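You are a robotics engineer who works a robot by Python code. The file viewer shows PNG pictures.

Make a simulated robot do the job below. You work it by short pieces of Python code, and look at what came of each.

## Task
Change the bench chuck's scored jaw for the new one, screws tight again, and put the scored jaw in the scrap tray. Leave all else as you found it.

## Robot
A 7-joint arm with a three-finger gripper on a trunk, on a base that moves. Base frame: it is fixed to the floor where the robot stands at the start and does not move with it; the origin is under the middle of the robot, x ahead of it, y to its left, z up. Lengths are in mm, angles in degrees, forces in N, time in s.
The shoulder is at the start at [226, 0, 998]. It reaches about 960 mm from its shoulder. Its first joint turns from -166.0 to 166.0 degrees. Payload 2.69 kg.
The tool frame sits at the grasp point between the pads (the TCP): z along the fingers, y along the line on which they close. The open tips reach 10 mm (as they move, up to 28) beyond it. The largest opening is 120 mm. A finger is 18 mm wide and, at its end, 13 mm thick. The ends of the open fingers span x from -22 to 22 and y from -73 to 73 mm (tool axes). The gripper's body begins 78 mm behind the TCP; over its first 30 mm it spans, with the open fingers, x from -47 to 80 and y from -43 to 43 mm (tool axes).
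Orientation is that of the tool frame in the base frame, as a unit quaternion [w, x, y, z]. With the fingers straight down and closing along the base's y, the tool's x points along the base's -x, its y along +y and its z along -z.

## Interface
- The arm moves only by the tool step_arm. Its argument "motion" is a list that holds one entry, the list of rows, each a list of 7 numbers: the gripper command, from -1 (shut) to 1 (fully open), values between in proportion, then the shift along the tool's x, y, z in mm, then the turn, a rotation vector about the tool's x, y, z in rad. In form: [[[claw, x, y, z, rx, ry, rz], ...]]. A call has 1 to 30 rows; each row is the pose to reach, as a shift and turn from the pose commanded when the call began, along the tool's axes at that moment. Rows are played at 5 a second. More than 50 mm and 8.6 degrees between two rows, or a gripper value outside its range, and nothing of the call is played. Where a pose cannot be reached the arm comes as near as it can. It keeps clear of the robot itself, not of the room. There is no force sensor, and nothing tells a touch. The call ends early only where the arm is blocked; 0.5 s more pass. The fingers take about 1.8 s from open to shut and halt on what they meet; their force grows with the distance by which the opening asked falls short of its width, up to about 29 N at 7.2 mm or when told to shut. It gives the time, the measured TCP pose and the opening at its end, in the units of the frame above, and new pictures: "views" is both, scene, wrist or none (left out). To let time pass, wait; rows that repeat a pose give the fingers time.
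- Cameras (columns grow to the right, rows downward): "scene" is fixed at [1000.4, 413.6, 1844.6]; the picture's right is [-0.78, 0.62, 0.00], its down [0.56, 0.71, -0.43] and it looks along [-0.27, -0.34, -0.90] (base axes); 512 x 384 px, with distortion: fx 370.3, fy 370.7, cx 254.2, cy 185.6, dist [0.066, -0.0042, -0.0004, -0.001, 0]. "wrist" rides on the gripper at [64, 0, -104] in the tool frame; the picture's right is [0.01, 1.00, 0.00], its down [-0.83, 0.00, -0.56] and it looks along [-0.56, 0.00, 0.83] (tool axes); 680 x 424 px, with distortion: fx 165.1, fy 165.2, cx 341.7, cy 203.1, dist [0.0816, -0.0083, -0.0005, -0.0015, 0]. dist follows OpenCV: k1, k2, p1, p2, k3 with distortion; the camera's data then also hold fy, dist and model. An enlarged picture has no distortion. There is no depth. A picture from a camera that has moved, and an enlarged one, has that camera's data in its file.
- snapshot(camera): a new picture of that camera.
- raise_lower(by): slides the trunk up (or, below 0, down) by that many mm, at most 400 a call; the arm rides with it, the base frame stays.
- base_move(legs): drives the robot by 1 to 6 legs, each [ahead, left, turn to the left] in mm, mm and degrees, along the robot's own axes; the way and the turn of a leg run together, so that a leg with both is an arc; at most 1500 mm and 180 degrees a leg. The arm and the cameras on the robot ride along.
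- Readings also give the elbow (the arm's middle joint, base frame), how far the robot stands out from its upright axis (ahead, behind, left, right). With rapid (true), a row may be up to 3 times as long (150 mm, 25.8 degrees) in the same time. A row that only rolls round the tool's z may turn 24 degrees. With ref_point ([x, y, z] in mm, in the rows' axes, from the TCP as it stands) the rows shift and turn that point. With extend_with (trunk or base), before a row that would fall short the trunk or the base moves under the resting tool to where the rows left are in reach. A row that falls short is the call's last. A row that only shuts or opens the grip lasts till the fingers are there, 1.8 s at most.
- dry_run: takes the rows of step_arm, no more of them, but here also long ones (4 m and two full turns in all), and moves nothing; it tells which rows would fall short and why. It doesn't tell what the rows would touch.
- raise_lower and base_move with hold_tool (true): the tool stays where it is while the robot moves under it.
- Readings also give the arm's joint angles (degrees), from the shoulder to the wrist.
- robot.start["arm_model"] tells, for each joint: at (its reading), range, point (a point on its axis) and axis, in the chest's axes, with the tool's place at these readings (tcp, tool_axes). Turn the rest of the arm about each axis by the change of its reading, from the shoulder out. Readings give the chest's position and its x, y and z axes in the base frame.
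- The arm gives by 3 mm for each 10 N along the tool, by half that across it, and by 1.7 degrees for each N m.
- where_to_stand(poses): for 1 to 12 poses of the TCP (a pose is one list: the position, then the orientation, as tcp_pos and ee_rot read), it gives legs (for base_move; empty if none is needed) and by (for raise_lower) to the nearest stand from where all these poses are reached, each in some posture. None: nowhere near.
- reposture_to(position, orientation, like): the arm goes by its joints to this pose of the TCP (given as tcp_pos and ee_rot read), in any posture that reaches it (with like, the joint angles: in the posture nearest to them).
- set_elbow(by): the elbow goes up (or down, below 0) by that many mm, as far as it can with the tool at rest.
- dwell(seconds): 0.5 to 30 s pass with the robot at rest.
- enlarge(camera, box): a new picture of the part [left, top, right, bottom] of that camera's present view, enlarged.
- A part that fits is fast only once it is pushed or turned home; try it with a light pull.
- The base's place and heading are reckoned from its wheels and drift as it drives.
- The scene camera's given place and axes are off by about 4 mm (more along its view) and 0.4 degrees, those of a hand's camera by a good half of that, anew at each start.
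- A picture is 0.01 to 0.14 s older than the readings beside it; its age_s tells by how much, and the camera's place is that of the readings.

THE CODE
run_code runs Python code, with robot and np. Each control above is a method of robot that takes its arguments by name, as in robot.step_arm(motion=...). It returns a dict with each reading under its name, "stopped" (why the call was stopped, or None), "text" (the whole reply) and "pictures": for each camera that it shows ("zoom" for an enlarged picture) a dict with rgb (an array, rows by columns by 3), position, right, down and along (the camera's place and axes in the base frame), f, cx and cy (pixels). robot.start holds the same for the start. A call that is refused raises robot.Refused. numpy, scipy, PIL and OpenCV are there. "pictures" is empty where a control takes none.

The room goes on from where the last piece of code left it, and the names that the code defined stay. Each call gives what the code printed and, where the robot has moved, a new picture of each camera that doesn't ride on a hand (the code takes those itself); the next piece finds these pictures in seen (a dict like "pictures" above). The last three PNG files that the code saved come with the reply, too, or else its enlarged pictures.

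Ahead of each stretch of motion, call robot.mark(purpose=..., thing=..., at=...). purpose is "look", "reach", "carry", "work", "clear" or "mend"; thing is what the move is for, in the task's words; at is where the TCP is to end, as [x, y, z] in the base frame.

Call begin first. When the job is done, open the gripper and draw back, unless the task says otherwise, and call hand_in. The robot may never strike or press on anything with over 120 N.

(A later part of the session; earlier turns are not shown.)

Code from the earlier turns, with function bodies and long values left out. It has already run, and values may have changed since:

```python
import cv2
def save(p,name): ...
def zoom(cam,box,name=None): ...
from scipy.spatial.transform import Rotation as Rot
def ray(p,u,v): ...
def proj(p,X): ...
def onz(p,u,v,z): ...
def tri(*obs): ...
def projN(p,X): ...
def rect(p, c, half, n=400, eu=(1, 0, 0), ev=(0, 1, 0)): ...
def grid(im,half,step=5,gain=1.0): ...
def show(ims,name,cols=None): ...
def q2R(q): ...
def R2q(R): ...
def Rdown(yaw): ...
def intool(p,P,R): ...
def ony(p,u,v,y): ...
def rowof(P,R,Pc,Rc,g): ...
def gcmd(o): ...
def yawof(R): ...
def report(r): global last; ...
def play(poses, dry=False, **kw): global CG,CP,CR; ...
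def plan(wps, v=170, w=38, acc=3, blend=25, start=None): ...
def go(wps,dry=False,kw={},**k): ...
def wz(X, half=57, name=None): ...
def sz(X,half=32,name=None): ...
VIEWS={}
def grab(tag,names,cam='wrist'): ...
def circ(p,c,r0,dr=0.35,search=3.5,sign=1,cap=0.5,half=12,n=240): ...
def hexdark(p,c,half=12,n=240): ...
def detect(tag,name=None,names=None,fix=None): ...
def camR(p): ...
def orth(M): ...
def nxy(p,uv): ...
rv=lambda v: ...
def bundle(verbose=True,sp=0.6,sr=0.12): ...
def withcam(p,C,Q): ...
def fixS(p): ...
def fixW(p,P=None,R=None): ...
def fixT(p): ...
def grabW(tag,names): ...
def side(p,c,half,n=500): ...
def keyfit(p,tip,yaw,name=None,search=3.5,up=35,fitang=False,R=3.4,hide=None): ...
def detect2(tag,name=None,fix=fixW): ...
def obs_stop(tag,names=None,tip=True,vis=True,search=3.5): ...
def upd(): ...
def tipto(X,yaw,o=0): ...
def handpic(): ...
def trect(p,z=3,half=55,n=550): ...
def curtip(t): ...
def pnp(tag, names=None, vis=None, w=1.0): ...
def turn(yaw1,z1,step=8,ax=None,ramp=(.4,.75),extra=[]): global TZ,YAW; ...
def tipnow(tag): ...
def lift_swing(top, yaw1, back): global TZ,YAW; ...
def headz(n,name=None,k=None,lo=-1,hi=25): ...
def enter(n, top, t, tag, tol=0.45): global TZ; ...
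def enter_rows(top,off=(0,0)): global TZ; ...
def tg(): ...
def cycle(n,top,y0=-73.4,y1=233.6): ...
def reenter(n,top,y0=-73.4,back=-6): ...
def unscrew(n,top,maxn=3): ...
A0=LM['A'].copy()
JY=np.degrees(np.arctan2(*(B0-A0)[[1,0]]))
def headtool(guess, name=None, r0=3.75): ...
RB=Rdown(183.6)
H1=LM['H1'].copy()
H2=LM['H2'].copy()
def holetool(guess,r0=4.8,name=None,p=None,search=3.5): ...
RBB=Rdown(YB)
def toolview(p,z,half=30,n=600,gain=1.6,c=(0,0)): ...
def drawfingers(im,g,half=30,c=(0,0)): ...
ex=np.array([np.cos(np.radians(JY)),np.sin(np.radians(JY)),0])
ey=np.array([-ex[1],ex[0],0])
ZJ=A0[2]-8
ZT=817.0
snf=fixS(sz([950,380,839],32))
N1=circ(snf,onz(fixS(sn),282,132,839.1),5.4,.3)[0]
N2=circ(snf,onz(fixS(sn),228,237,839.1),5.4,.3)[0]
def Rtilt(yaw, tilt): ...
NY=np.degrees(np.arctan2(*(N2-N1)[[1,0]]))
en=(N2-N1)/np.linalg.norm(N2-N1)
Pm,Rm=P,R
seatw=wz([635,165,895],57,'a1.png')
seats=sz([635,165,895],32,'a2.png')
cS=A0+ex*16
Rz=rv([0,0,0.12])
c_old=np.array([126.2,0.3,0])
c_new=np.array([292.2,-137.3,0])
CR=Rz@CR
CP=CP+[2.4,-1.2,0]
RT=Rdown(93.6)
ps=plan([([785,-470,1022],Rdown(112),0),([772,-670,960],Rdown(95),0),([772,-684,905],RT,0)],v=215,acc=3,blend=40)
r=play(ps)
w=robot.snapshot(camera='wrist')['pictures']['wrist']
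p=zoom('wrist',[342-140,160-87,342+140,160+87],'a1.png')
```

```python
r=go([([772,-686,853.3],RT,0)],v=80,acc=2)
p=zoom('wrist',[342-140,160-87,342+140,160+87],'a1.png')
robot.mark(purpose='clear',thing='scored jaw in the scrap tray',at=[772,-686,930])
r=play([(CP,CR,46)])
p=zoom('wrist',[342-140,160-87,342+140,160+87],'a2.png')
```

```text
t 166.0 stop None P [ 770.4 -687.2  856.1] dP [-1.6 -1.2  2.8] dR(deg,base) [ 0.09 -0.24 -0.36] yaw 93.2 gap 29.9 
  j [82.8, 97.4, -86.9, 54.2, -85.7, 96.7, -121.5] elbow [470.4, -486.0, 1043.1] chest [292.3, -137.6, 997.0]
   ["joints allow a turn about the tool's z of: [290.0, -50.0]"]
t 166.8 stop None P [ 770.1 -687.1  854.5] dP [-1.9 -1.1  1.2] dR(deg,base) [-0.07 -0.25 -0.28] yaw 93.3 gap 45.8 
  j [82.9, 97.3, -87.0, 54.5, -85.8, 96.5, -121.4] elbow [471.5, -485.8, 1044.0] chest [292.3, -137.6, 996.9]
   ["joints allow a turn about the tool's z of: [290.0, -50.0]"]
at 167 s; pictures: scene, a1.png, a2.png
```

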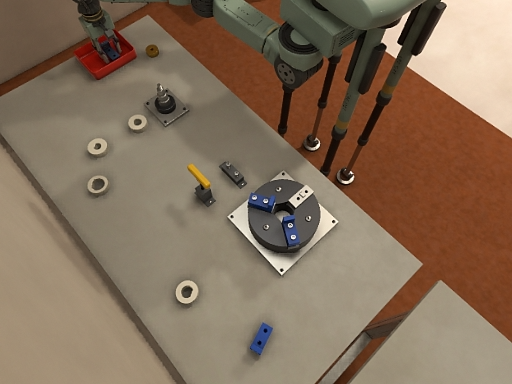

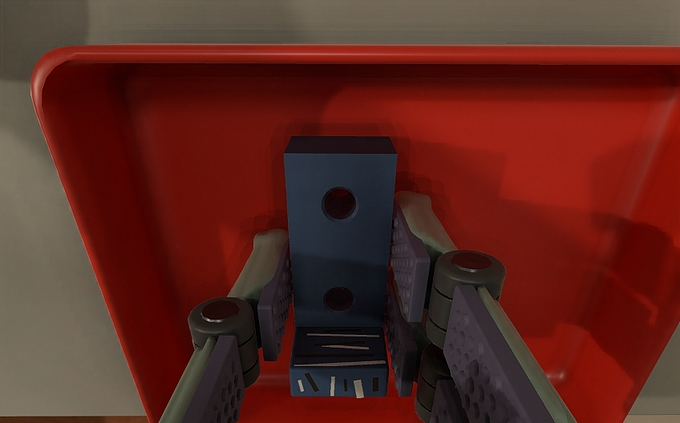

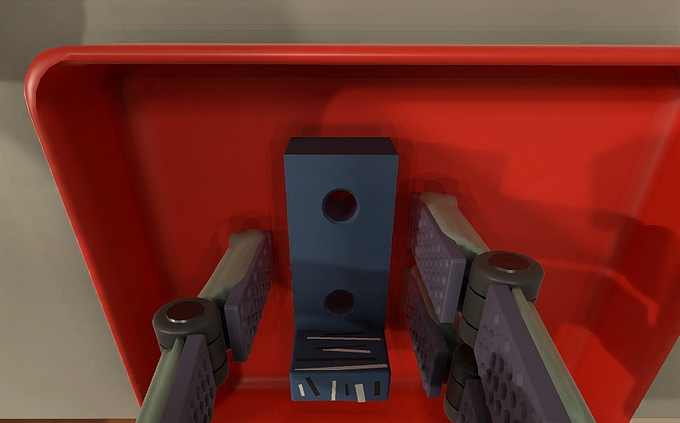

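```python
TILT=15
RN=Rtilt(180+NY,TILT)
NG=N1+en*(25-28*np.sin(np.radians(TILT)));NG[2]=ZT+8.8+28*np.cos(np.radians(TILT));print(NG)
ps=plan([([772,-686,935],RT,46),([775,-520,1020],Rdown(108),46),([780,-150,1030],Rdown(150),46),([800,120,1025],Rtilt(182,8),46)],v=225,acc=3,blend=40)
play(ps+[(NG+[-20,-20,80],RN,46),(NG+[0,0,45],RN,46),(NG,RN,46)],dry=True)
r=go([([772,-686,900],RT,46)],v=120,acc=1) if False else None
robot.mark(purpose='reach',thing='new jaw',at=[float(x) for x in NG])
r=play(ps)
def detect_wide(tag):
    pass
P,R=pnp(tg(),vis='a3.png',w=3)
w=robot.snapshot(camera='wrist')['pictures']['wrist'];save(w,'a1.png')
```

```text
[945.38 378.29 852.85]
every row is in reach
t 172.2 stop None P [ 801.7  119.5 1027. ] dP [ 1.7 -0.5  2. ] dR(deg,base) [ 0.11 -0.26 -0.15] yaw -178.2 gap 45.8 
  j [21.8, 115.9, -71.7, 98.5, -69.3, 101.1, -99.5] elbow [700.5, -223.8, 1164.9] chest [292.3, -137.8, 997.1]
   ["joints allow a turn about the tool's z of: [270.0, -70.0]"]
pnp w58 7 dev [ 1.81  1.15  0.09  0.13 -0.39  0.04] cost 0.5
at 172 s; pictures: scene, a3.png, a1.png
```

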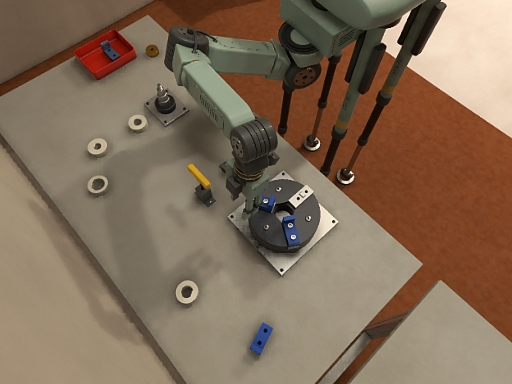

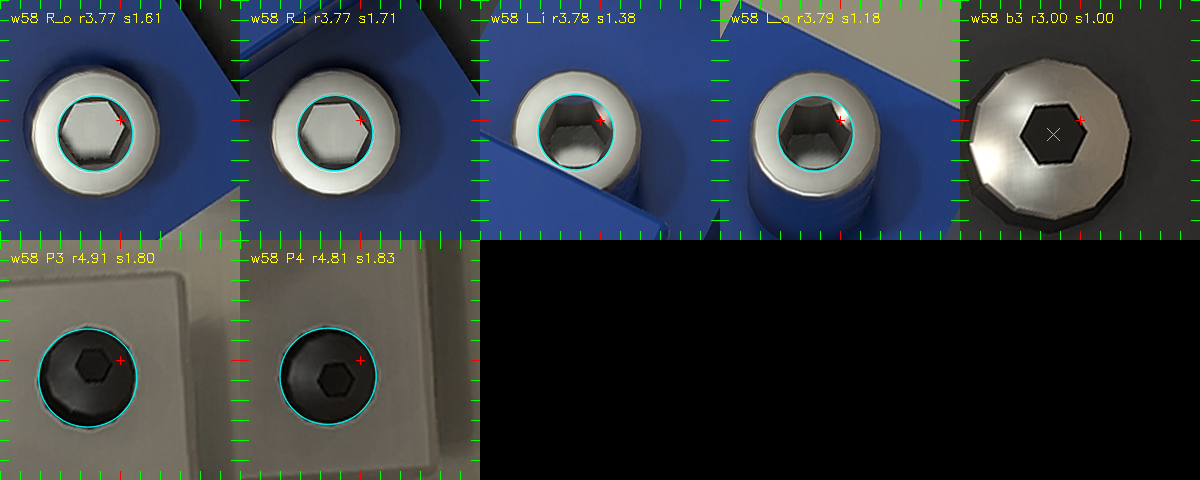

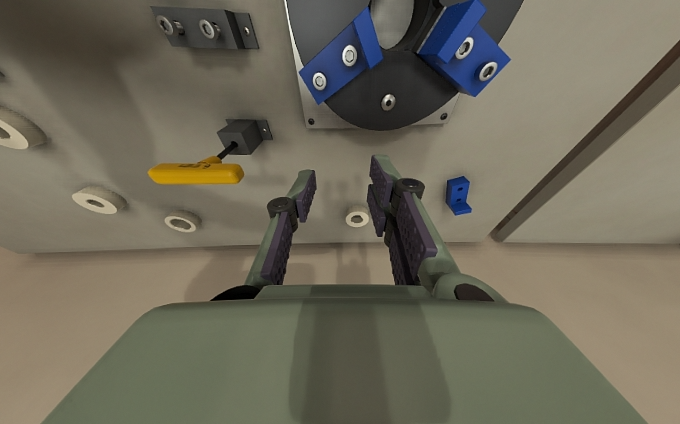

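```python
pn=fixW(wz(N1+en*16),P,R)
for N in(N1,N2):
    X,r_,s_,vis=circ(pn,N,5.4,.3);X2=circ(snf,N,5.4,.3)[0]
    print(X,r_,s_,tri((pn,*projN(pn,X)),(snf,*projN(snf,X2))))
CR=rv([.05,-.3,0])@CR;CP=CP+[1,.5,-.2]
zN=RN[:,2]
r=go([([880,310,965],Rtilt(196,13),46),(NG-zN*62,RN,46),(NG-zN*45,RN,46)],v=200,acc=2,blend=25)
p=zoom('wrist',[342-75,170-47,342+75,170+47],'a1.png');pnew=p
e2=np.array([-en[1],en[0],0])
show([grid(rect(fixW(p),N1+en*16,45,630,en,e2),45,5,1.4)],'a2.png')
for N in(N1,N2):
    X,r_,s_,vis=circ(fixW(p),N,5.4,.3,sign=1);print(X-N,r_,s_)
```

```text
[928.84 371.32 839.1 ] 5.248181502010638 0.7146527902864365 (array([929. , 371.5, 838.9]), [0.0, 0.0])
[958.12 383.57 839.1 ] 5.100018954762903 0.6709791770719497 (array([958.6, 383.9, 838.7]), [0.1, 0.1])
t 174.8 stop None P [936.1 370.8 899.1] dP [ 1.48 -3.04  2.79] dR(deg,base) [-0.04  0.12 -0.29] yaw -157.8 gap 45.8 
  j [-24.6, 102.4, -93.2, 40.2, -89.8, 86.5, -137.6] elbow [697.3, 40.1, 1073.2] chest [292.3, -137.6, 997.1]
   ["joints allow a turn about the tool's z of: [310.0, -30.0]"]
[-1.95 -0.87  0.  ] 5.299134494027289 0.6432709970861001
[-1.75 -0.78  0.  ] 5.4870116521532335 0.6385470480545705
at 175 s; pictures: scene, a1.png, a2.png
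```

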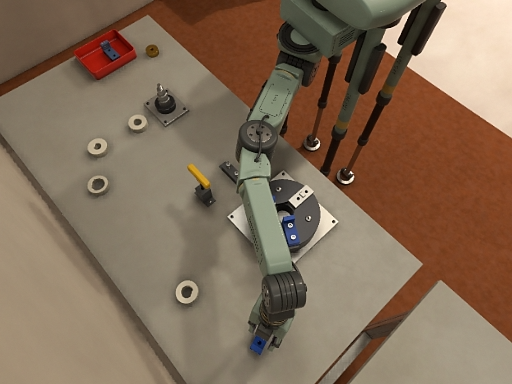

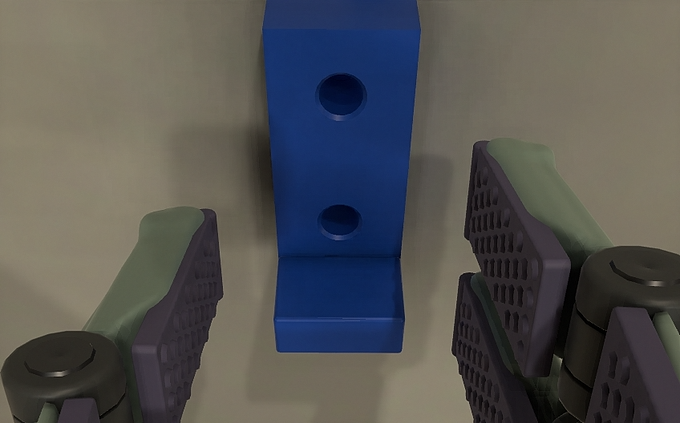

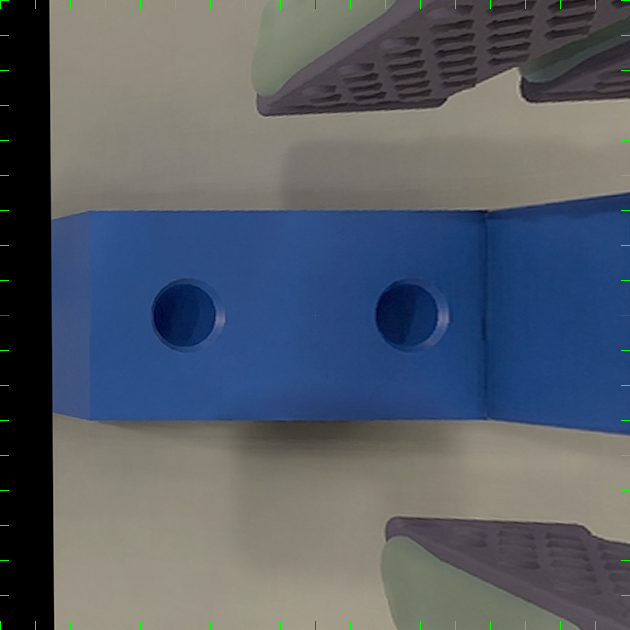

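```python
r=go([(NG-en*1.5,RN,39)],v=80,acc=2)
p=zoom('wrist',[342-75,170-47,342+75,170+47]);
show([grid(rect(fixW(p),N1+en*16,45,630,en,e2),45,5,1.4)],'a1.png')
r=play([(CP,CR,0)])
p=zoom('wrist',[342-75,170-47,342+75,170+47]);pgrip=p;PN_g,RN_g=CP.copy(),CR.copy()
show([grid(rect(fixW(p),N1+en*16,45,630,en,e2),45,5,1.4)],'a2.png')
```

```text
t 176.3 stop None P [944.4 376.5 854.3] dP [ 0.4  -1.22  1.45] dR(deg,base) [-0.15  0.1  -0.3 ] yaw -157.8 gap 39.7 
  j [-25.5, 98.8, -94.5, 38.4, -91.0, 83.0, -138.2] elbow [698.6, 50.3, 1052.8] chest [292.3, -137.6, 997.1]
   ["joints allow a turn about the tool's z of: [310.0, -30.0]"]
t 177.0 stop None P [944.8 376.2 854.3] dP [ 0.8  -1.52  1.45] dR(deg,base) [-0.13 -0.01 -0.31] yaw -157.8 gap 30.0 
  j [-25.5, 98.8, -94.5, 38.4, -91.1, 83.0, -138.2] elbow [701.2, 45.7, 1051.5] chest [292.3, -137.6, 997.1]
   ["joints allow a turn about the tool's z of: [310.0, -30.0]"]
at 177 s; pictures: scene, a1.png, a2.png
```

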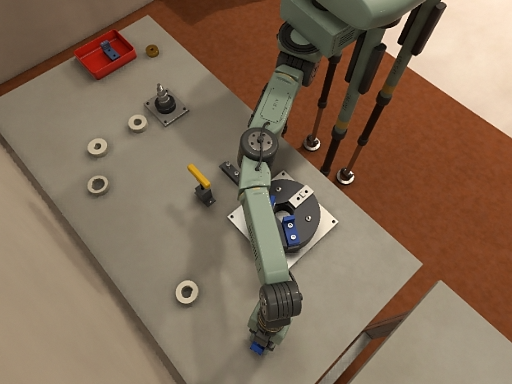

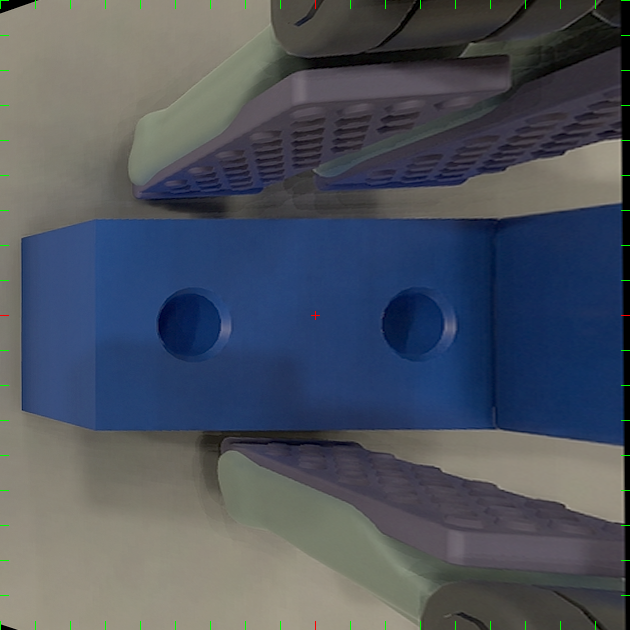

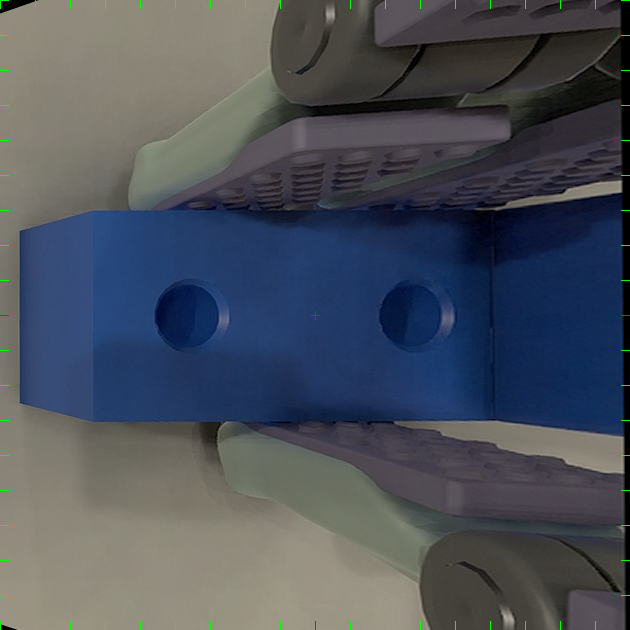

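```python
def Rz_(a): return rv([0,0,a])
JP=RN_g.T@(N1-en*1.65-PN_g);JR=RN_g.T@Rz_(NY)   # jaw frame (outer hole, top face) in the tool frame
def jawto(X,yaw,o=0):
    R=Rz_(yaw)@JR.T;return (np.array(X,float)-R@JP,R,o)
SEAT=np.array([A0[0],A0[1],ZJ])
robot.mark(purpose='carry',thing='new jaw onto the seat of the chuck',at=[float(x) for x in jawto(SEAT,JY)[0]])
wps=[(CP+[0,0,14]-en*2,CR,0),jawto([895,345,925],20),jawto([800,285,985],14),jawto(SEAT+[12,10,66],JY+1),jawto(SEAT+[0,0,40],JY),jawto(SEAT+[0,0,13],JY)]
ps=plan(wps,v=150,acc=3,blend=22);play(ps,dry=True)
r=play(ps)
P,R=pnp(tg(),vis='a3.png')
p=zoom('wrist',[342-75,150-47,342+75,150+47],'a1.png')
print('jaw hole vs seat',P+R@JP-SEAT,'axes',np.degrees(Rot.from_matrix(R@JR@Rz_(JY).T).as_rotvec()))
q=fixW(p,PN_g,RN_g)
show([grid(rect(q,N1+en*16,45,630,en,e2),45,5,1.4),grid(rect(fixW(p,P,R),cS-ex*16,45,630,ex,ey),45,5,1.4)],'a2.png')
```

```text
every row is in reach
t 181.5 stop None P [632.2 165.8 946.7] dP [0.21 0.63 2.76] dR(deg,base) [-0.09  0.05 -0.3 ] yaw -176.6 gap 30.0 
  j [11.7, 114.8, -71.0, 125.8, -72.7, 96.0, -66.0] elbow [713.5, -169.2, 1159.8] chest [292.4, -136.4, 997.1]
   ["joints allow a turn about the tool's z of: [240.0, -110.0]"]
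pnp w59 4 dev [ 0.37  0.58  0.98 -0.17  0.05 -0.11] cost 0.5
jaw hole vs seat [ 0.35  0.58 14.  ] axes [-0.17  0.05 -0.11]
at 181 s; pictures: scene, a3.png, a1.png, a2.png
```

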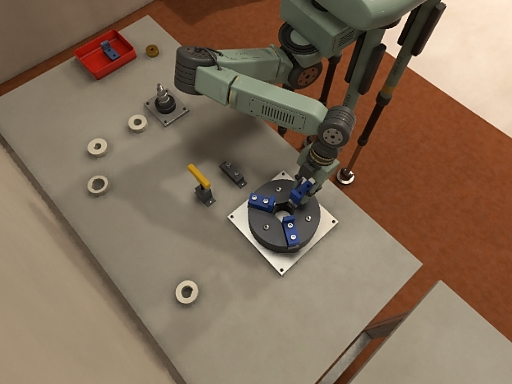

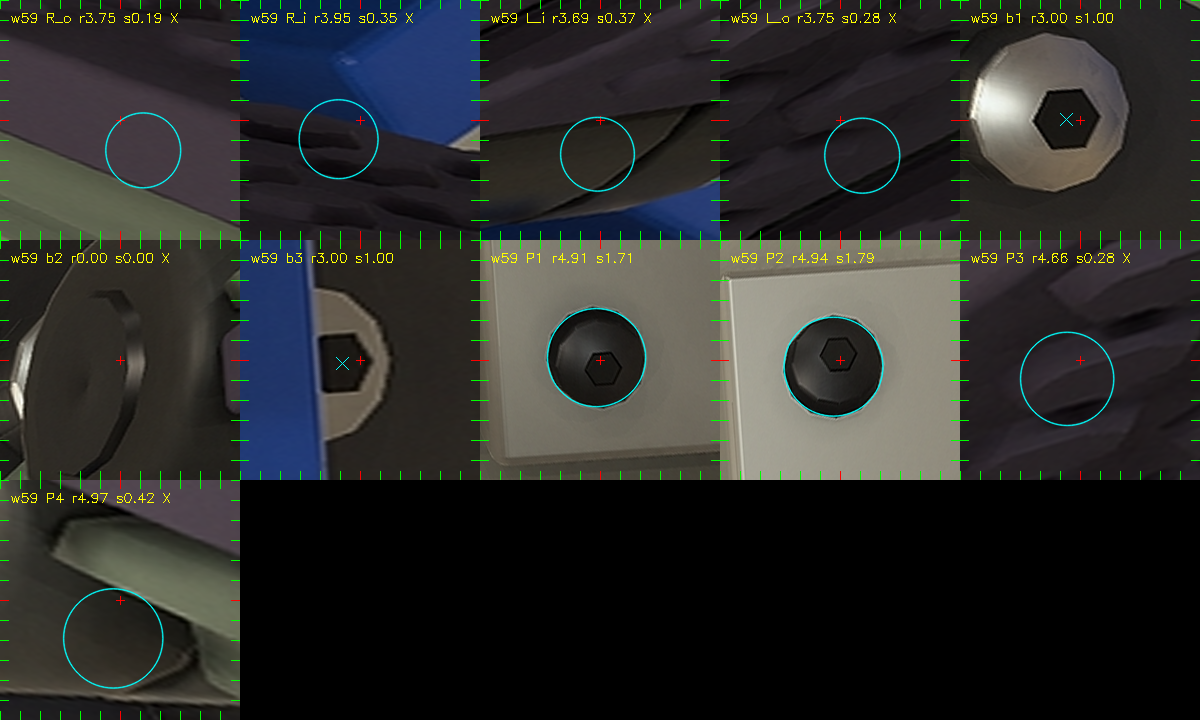

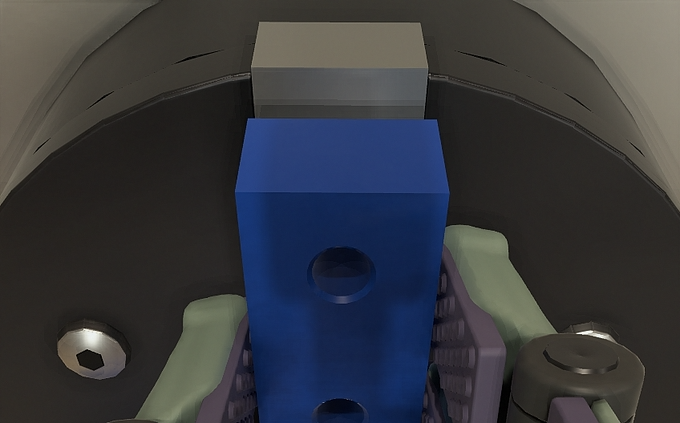

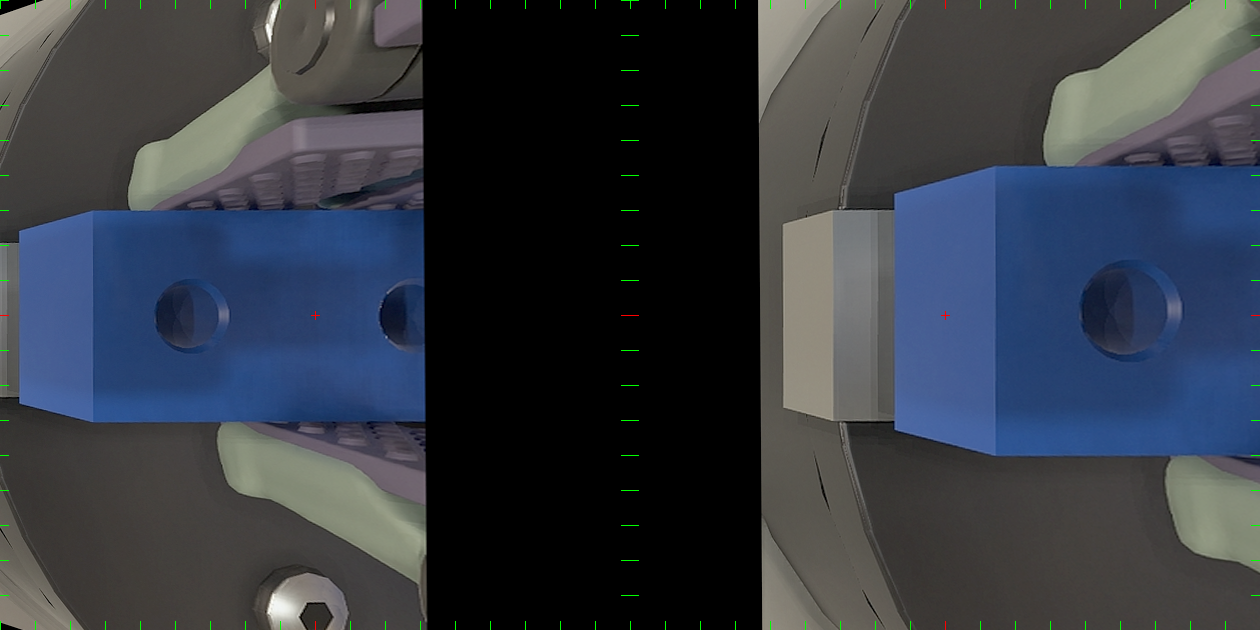

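```python
ks=fixS(sz(SEAT+ex*30+[0,0,20],32))
c=SEAT+ex*48+[0,0,14+22]
show([grid(rect(ks,c,25,500,ex,ey),25,5,1.4),grid(rect(fixS(VIEWS['s']['B']),SEAT+ex*48+[0,0,22],25,500,ex,ey),25,5,1.4)],'a3.png')
o=np.array([-.3,-.5,0])
r=play([jawto(SEAT+o*f+[0,0,h],JY+.1) for h,f in((11,.5),(8,1),(5.5,1),(3.5,1),(1.5,1),(-.5,1),(-1.8,1))])
P,R=pnp(tg())
p=zoom('wrist',[342-75,150-47,342+75,150+47],'a1.png')
print('jaw hole vs seat',P+R@JP-SEAT,'axes',np.degrees(Rot.from_matrix(R@JR@Rz_(JY).T).as_rotvec()))
q=fixW(p,PN_g,RN_g)
show([grid(rect(q,N1+en*16,45,630,en,e2),45,5,1.4),grid(rect(fixW(p,P,R),cS-ex*16,45,630,ex,ey),45,5,1.4)],'a2.png')
```

```text
t 182.9 stop None P [631.6 164.7 932. ] dP [-0.08 -0.    2.86] dR(deg,base) [-0.09  0.05 -0.4 ] yaw -176.6 gap 30.0 
  j [11.6, 114.1, -72.7, 127.0, -74.3, 94.8, -65.3] elbow [715.3, -168.2, 1154.1] chest [292.4, -136.4, 997.1]
   ["joints allow a turn about the tool's z of: [240.0, -110.0]"]
pnp w60 4 dev [ 0.76  1.    1.61 -0.18 -0.04 -0.19] cost 0.8
jaw hole vs seat [ 0.46  0.52 -0.2 ] axes [-0.18 -0.04 -0.09]
at 183 s; pictures: scene, a3.png, a1.png, a2.png
```

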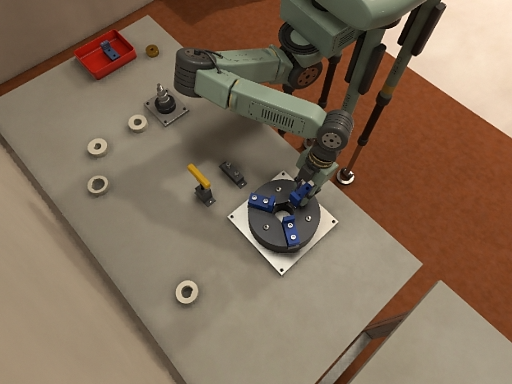

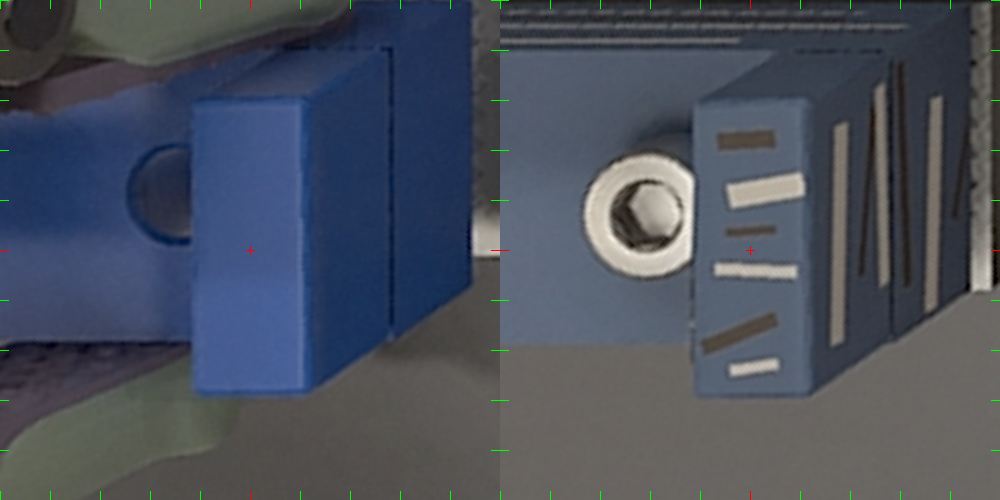

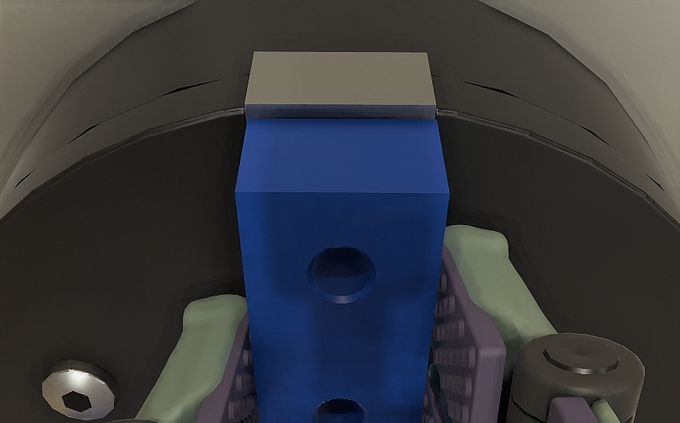

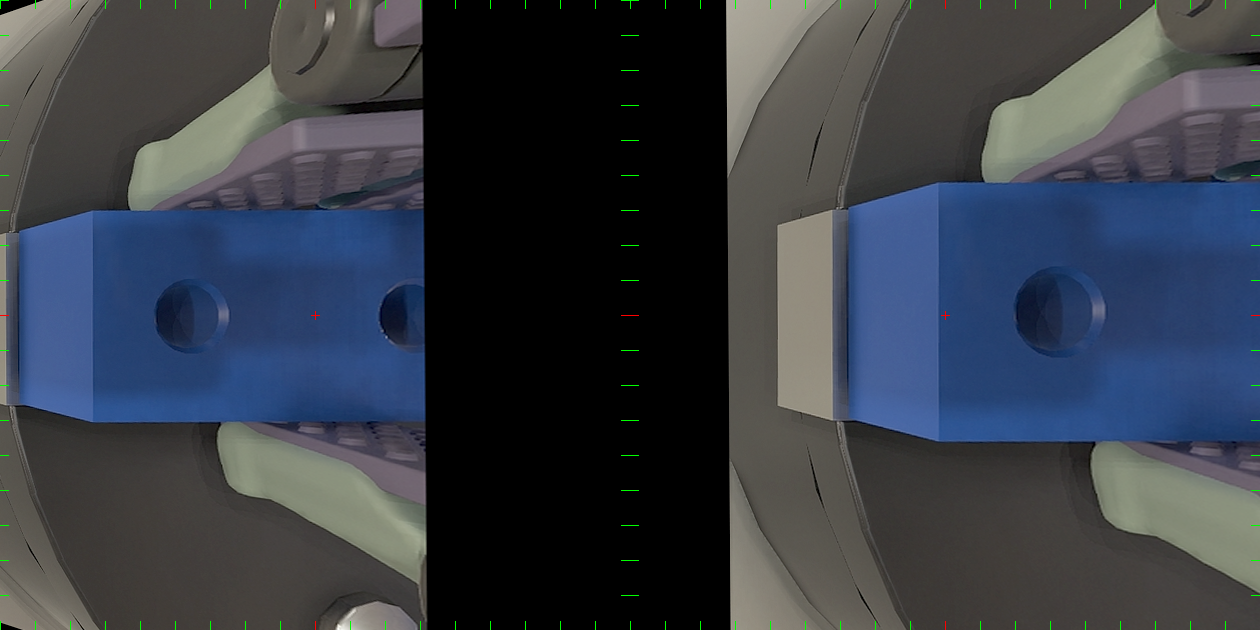

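```python
robot.mark(purpose='clear',thing='new jaw on its seat',at=[622,164,985])
r=play([(CP,CR,44)])
r=go([(CP-CR[:,2]*50,CR,44)],v=120,acc=1)
ks=fixS(sz(SEAT+ex*30+[0,0,10],32,'a1.png'))
show([grid(rect(ks,SEAT+ex*48+[0,0,22],25,500,ex,ey),25,5,1.4),grid(rect(fixS(VIEWS['s']['B']),SEAT+ex*48+[0,0,22],25,500,ex,ey),25,5,1.4)],'a3.png')
P,R=pnp(tg());p=wz(SEAT+ex*16,57)
show([grid(rect(fixW(p,P,R),SEAT+ex*16,40,640,ex,ey),40,5,1.4)],'a2.png')
```

```text
t 183.7 stop None P [632.2 165.4 930.5] dP [0.52 0.7  1.36] dR(deg,base) [-0.2  -0.07 -0.42] yaw -176.6 gap 43.5 
  j [11.5, 114.0, -72.9, 127.1, -74.4, 94.7, -65.2] elbow [715.1, -169.7, 1152.8] chest [292.4, -136.4, 997.1]
   ["joints allow a turn about the tool's z of: [240.0, -110.0]"]
t 185.1 stop None P [619.4 163.3 977.8] dP [ 0.63 -0.56  0.37] dR(deg,base) [-0.09  0.05 -0.4 ] yaw -176.6 gap 44.1 
  j [11.3, 117.1, -66.8, 124.2, -68.5, 98.4, -65.7] elbow [706.3, -166.7, 1173.1] chest [292.4, -136.4, 997.1]
   ["joints allow a turn about the tool's z of: [240.0, -110.0]"]
pnp w61 4 dev [-0.41  0.67 -0.8  -0.18 -0.04 -0.2 ] cost 0.3
at 185 s; pictures: scene, a1.png, a3.png, a2.png
```

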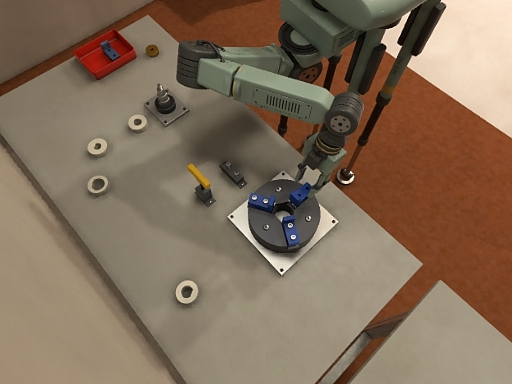

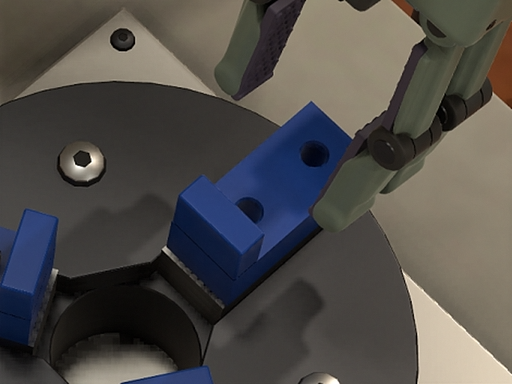

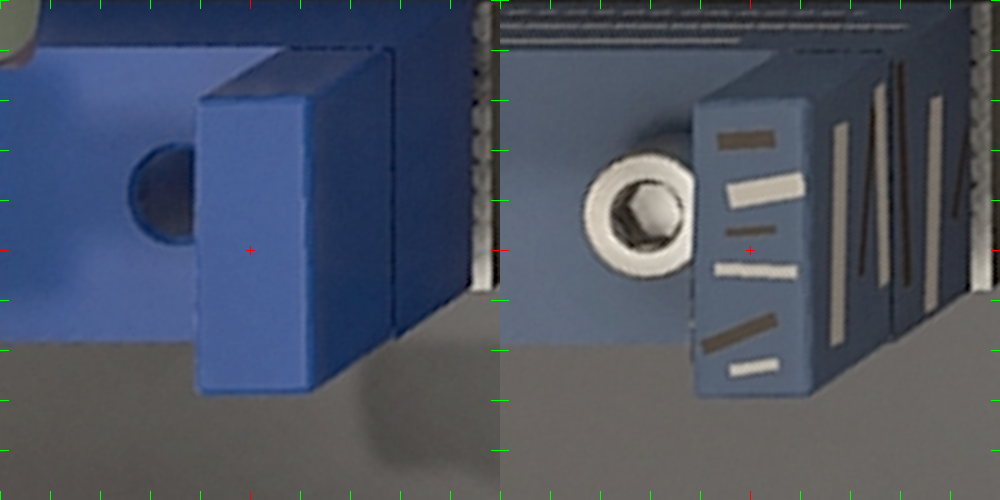

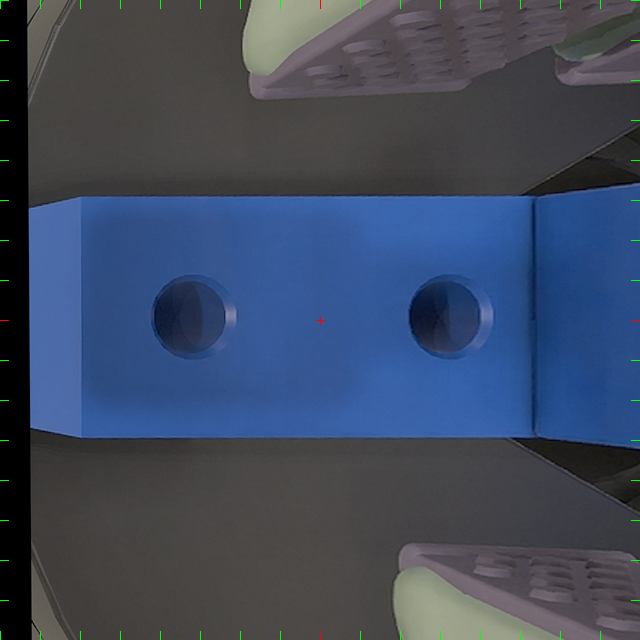

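```python
CR=rv([-.12,0,-.2])@CR   # steady bias seen in the last views
HA=SEAT+ex*.3+ey*.45;HB=SEAT+ex*32.5+ey*.5
SB=np.array([H2[0],H2[1],861.4]);SA=np.array([H1[0],H1[1],861.4])
Ph=SB-RB@np.array([-8.2,0,38])
robot.mark(purpose='reach',thing='inner screw in the screw block',at=[float(x) for x in SB-RB@np.array([-8.2,0,17.9])])
ps=plan([([660,70,985],Rtilt(183.6,7),32),([708,-12,945],RB,22),(Ph,RB,21)],v=150,acc=3,blend=22);play(ps,dry=True)
r=play(ps)
zt=CR.T@(SB-CP);print(zt,headtool(zt,'a1.png'))
ks=fixS(sz(SB,32,'a2.png'))
p=zoom('wrist',[342-57,170-35.5,342+57,170+35.5])
show([toolview(p,zt[2],20,500,2,c=(-8,0)),toolview(p,zt[2]+19.3,20,500,2,c=(-8,0))],'a3.png')
```

```text
every row is in reach
t 187.8 stop None P [715.  -22.1 899.7] dP [ 0.5 -0.7  0.3] dR(deg,base) [-0.    0.11  0.07] yaw -176.3 gap 21.7 
  j [47.5, 101.1, -70.7, 129.8, -69.0, 97.2, -98.4] elbow [653.1, -373.4, 1076.5] chest [292.4, -136.4, 997.6]
   ["joints allow a turn about the tool's z of: [280.0, -80.0]"]
[-8.2 -0.  38. ] (array([-8.34,  1.41, 38.  ]), np.float64(3.764030519302019), np.float64(0.9338600980972172))
at 188 s; pictures: scene, a1.png, a2.png, a3.png
```

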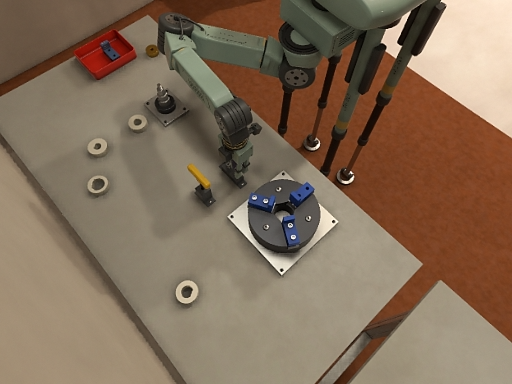

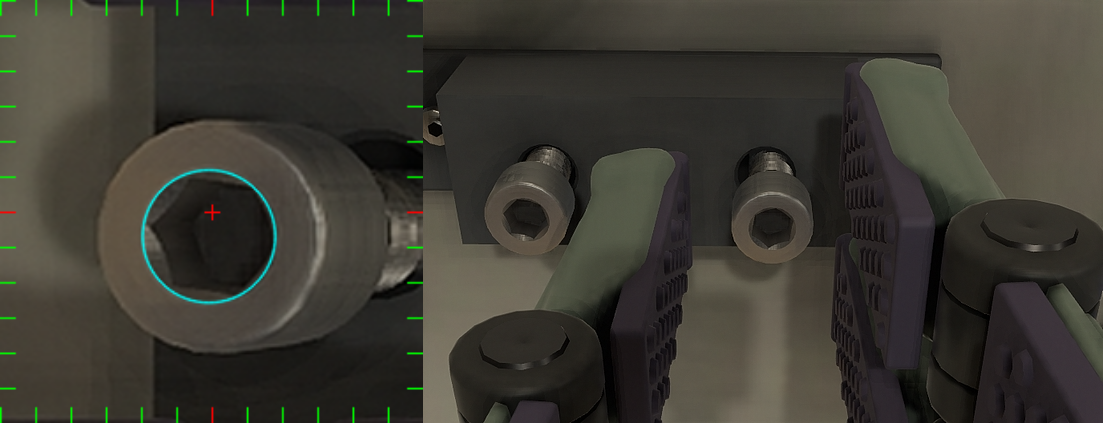

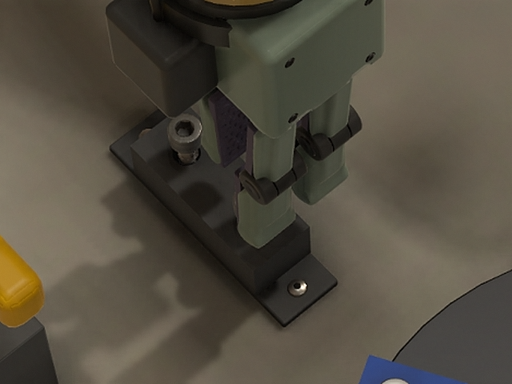

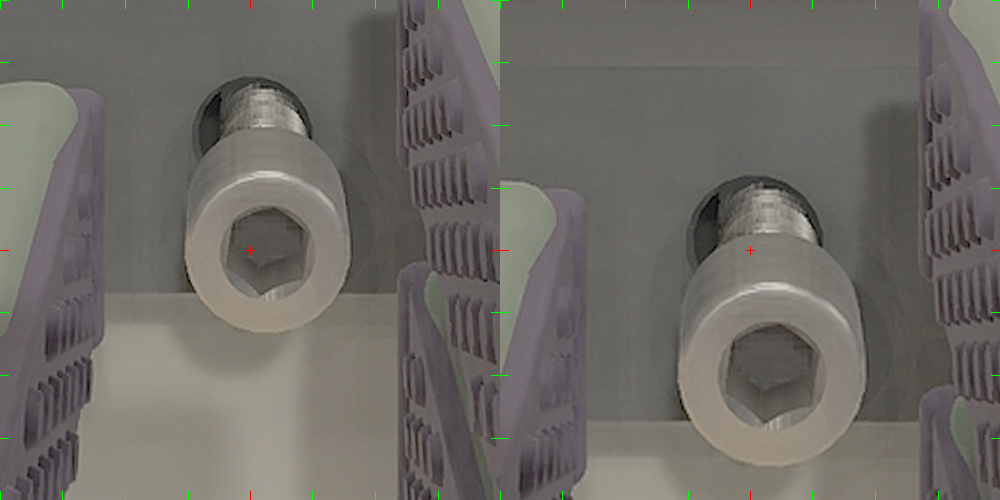

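```python
r=go([(CP+CR@np.array([0,.6,20]),CR,17)],v=45,acc=1)
zt=CR.T@(SB-CP);print(zt,headtool(zt+[0,1,0],'a1.png'))
```

```text
t 189.2 stop None P [713.4 -22.2 881.4] dP [-1.06 -1.4   2.  ] dR(deg,base) [ 0.23 -0.11 -0.51] yaw -176.9 gap 20.9 
  j [47.5, 99.8, -73.3, 131.2, -71.6, 95.6, -97.3] elbow [654.7, -376.5, 1070.1] chest [292.4, -136.4, 997.6]
   ["joints allow a turn about the tool's z of: [280.0, -80.0]"]
[-8.2 -0.6 18. ] (array([-8.7 , -0.44, 18.  ]), np.float64(3.768920105874213), np.float64(1.2058511427162746))
at 189 s; pictures: scene, a1.png
```

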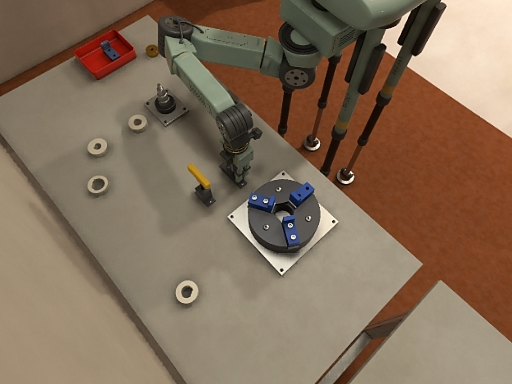

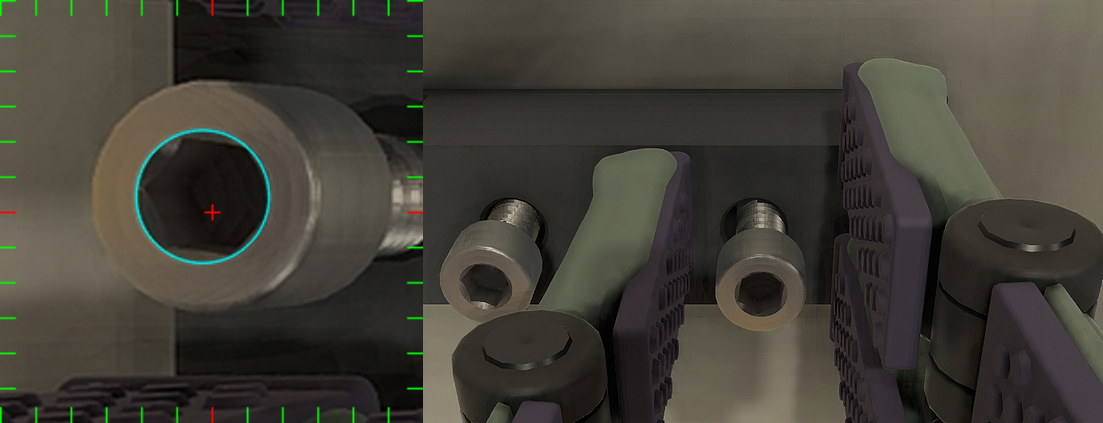

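```python
b=CP+CR@np.array([-.7,-1.0,0])
r=play([(b,CR,16),(b,CR,14.5),(b,CR,11),(b,CR,8),(b,CR,8)])
hb=headtool([-8,0,18],'a1.png');print(hb)
```

```text
t 190.7 stop None P [714.7 -22.7 881. ] dP [-0.52 -0.94  1.6 ] dR(deg,base) [-0.    0.11 -0.39] yaw -176.8 gap 12.7 
  j [47.5, 99.9, -73.4, 130.8, -71.5, 95.8, -97.6] elbow [654.7, -376.5, 1070.1] chest [292.4, -136.4, 997.6]
   ["joints allow a turn about the tool's z of: [280.0, -80.0]"]
(array([-7.75, -0.11, 18.  ]), np.float64(3.807212056185806), np.float64(1.201815094052441))
at 191 s; pictures: scene, a1.png
```

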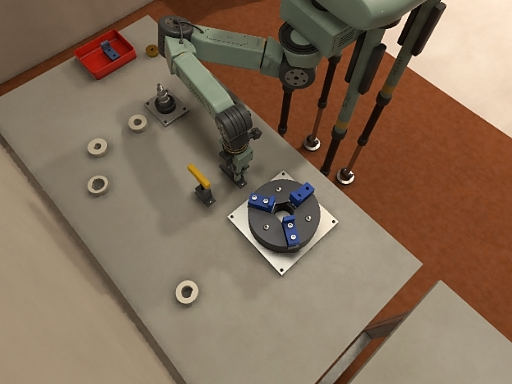

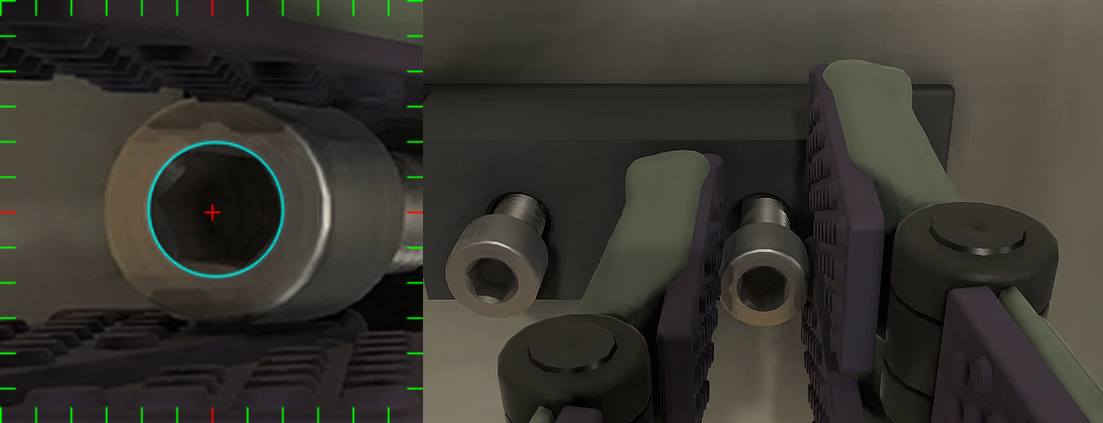

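```python
STB=np.array([-7.5,-.1,58.])
Ph=HB+[0,0,4]-RBB@STB
robot.mark(purpose='carry',thing='inner screw into the new jaw',at=[float(x) for x in Ph-[0,0,31]])
ps=plan([(CP+[0,0,26],CR,8),(CP+[0,0,50],CR,8),([682,45,995],Rdown(196),8),(Ph+[0,-8,26],RBB,8),(Ph+[0,0,14],RBB,8),(Ph,RBB,8)],v=130,acc=3,blend=12);play(ps,dry=True)
r=play(ps)
P,R=pnp(tg());ht=R.T@(HB-P);print('hole in tool',ht);print(headtool([-7.75,-.1,18]))
p=zoom('wrist',[342-57,170-35.5,342+57,170+35.5],'a1.png')
show([toolview(p,ht[2],10,500,2,c=(-7.5,0)),grid(rect(fixT(p),[-7.45,0,45],30,500,(0,1,0),(0,0,-1)),30,5,1.8)],'a2.png')
```

```text
every row is in reach
t 194.2 stop None P [640.4 160.7 981. ] dP [ 0.32 -2.05  1.81] dR(deg,base) [ 0.3   0.2  -0.07] yaw -148.4 gap 12.7 
  j [14.1, 112.1, -68.4, 115.3, -60.5, 98.2, -103.9] elbow [716.6, -185.8, 1145.7] chest [292.2, -137.1, 998.8]
   ["joints allow a turn about the tool's z of: [280.0, -70.0]"]
pnp w62 6 dev [ 0.48 -0.27 -0.27  0.24  0.16  0.03] cost 1.5
hole in tool [-7.24  0.07 61.73]
(array([-7.87, -0.25, 18.  ]), np.float64(3.664117512574302), np.float64(1.1195836145828788))
at 194 s; pictures: scene, a1.png, a2.png
```

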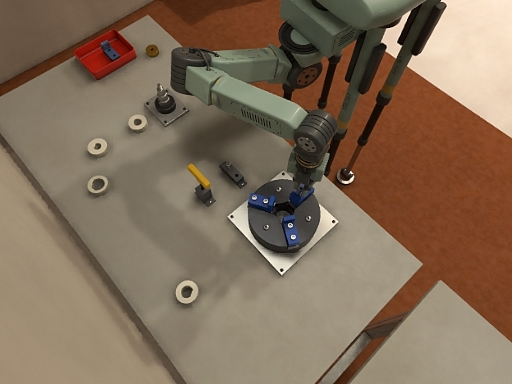

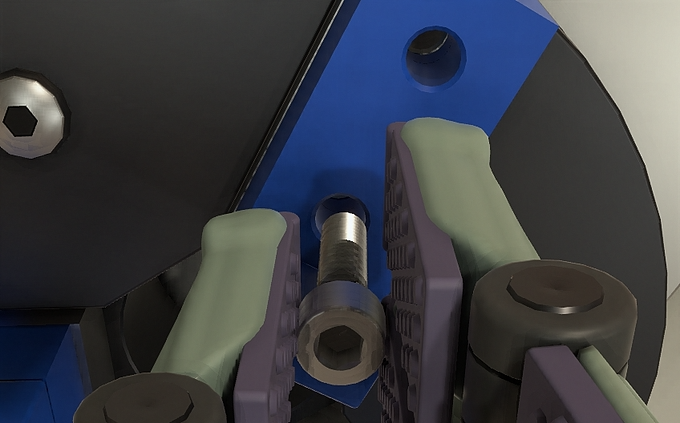

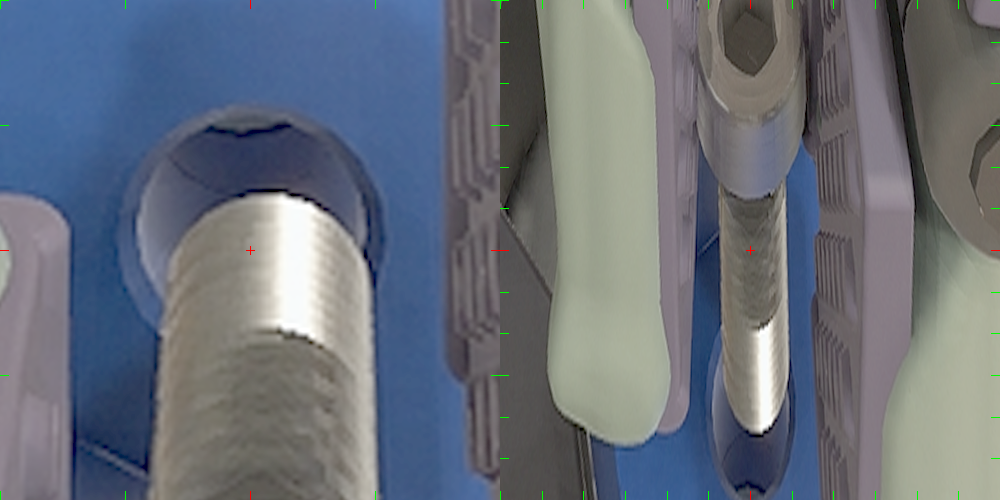

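```python
b=CP+CR@np.array([.4,-.55,0])
r=play([(b-[0,0,z],CR,8) for z in(1.2,2.8,4.5,7,9,10.3)])
P,R=pnp(tg());ht=R.T@(HB-P);print('hole in tool',ht);print(headtool([-7.75,-.1,18]))
p=zoom('wrist',[342-57,185-35.5,342+57,185+35.5],'a1.png')
def outline(im,P,R,half,c=(0,0)):
    n=im.shape[0];k=n/(2*half)
    pts=[R.T@(HB+ex*a+ey*b+[0,0,22]-P) for a,b in((10.2,-15),(10.2,15),(22,15),(22,-15))]
    cv2.polylines(im,[np.array([((q[1]-c[1]+half)*k,(half-q[0]+c[0])*k) for q in pts]).round().astype(np.int32)],True,(255,255,0),1)
    print('step corners',pts[:2])
    a,b=pts[0][:2],pts[1][:2];u=(b-a)/np.linalg.norm(b-a);nn=np.array([u[1],-u[0]])
    print('clearance single %.2f pair %.2f'%(-9-a[0],(np.array([-22,6.4])-a)@nn))
    return im
show([outline(drawfingers(toolview(p,ht[2]-22,c=(-8,0)),12.8,c=(-8,0)),P,R,30,c=(-8,0))],'a2.png')
```

```text
t 195.7 stop None P [640.4 162.  970.6] dP [ 0.37 -0.07  1.71] dR(deg,base) [ 0.3   0.2  -0.07] yaw -148.4 gap 12.7 
  j [14.3, 112.1, -69.8, 116.2, -61.1, 96.7, -104.0] elbow [720.5, -187.5, 1143.6] chest [292.2, -137.1, 998.9]
   ["joints allow a turn about the tool's z of: [280.0, -70.0]"]
pnp w63 6 dev [0.7  1.16 0.11 0.18 0.04 0.  ] cost 2.0
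hole in tool [-6.64 -0.33 51.81]
(array([-7.82, -0.33, 18.  ]), np.float64(3.6411411954121897), np.float64(1.0977270882689347))
step corners [array([ -8.63, -18.3 ,  29.76]), array([-22.71,   8.19,  29.86])]
clearance single -0.37 pair -0.21
at 196 s; pictures: scene, a1.png, a2.png
```

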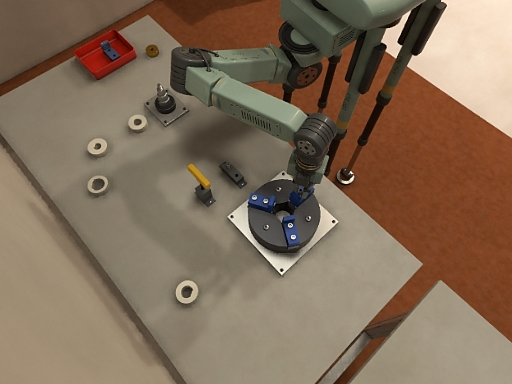

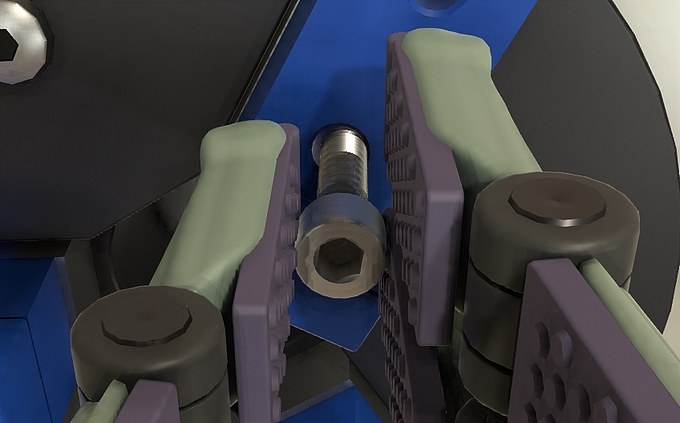

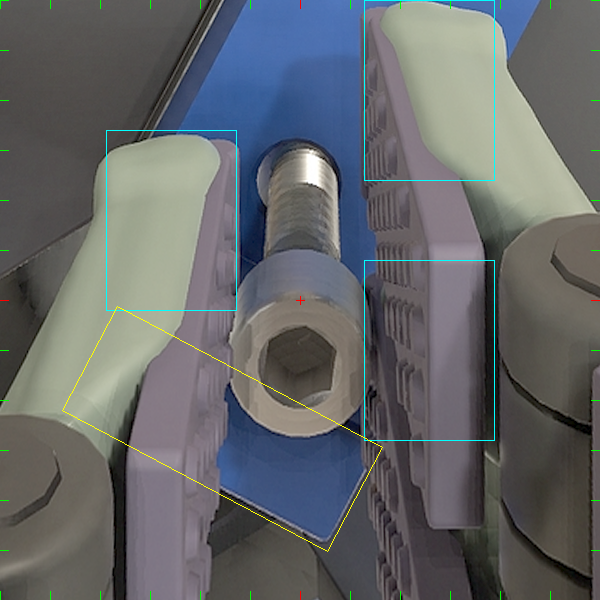

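```python
b=CP+CR@np.array([1.35,0,0])
r=play([(b,CR,8),(b-[0,0,.5],CR,8)])
P,R=pnp(tg());ht=R.T@(HB-P);print('hole in tool',ht);print(headtool([-7.75,-.1,18]))
p=zoom('wrist',[342-57,185-35.5,342+57,185+35.5])
show([outline(drawfingers(toolview(p,ht[2]-22,c=(-8,0)),12.8,c=(-8,0)),P,R,30,c=(-8,0))],'a2.png')
if ht[0]<-7.45:
    b=CP.copy();rem=ht[2]-31.2
    r=play([(b-[0,0,rem*f],CR,8) for f in(.08,.2,.38,.56,.74,.9,1)])
    P,R=pnp(tg());ht=R.T@(HB-P);print('hole in tool',ht);print(headtool([-7.75,-.1,18]))
    p=zoom('wrist',[342-57,200-35.5,342+57,200+35.5],'a1.png')
```

```text
t 196.2 stop None P [639.6 162.  970.6] dP [0.72 0.64 2.21] dR(deg,base) [ 0.3   0.2  -0.07] yaw -148.4 gap 12.7 
  j [14.4, 112.1, -69.7, 116.3, -61.0, 96.7, -103.9] elbow [717.3, -188.7, 1144.7] chest [292.2, -137.1, 998.9]
   ["joints allow a turn about the tool's z of: [280.0, -70.0]"]
pnp w64 6 dev [1.67 1.11 0.46 0.19 0.09 0.01] cost 1.4
hole in tool [-7.23  0.18 51.66]
(array([-7.82, -0.32, 18.  ]), np.float64(3.6496047422192666), np.float64(1.0905086761858027))
step corners [array([ -9.19, -17.77,  29.6 ]), array([-23.28,   8.72,  29.7 ])]
clearance single 0.19 pair 0.04
at 196 s; pictures: scene, a2.png
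```

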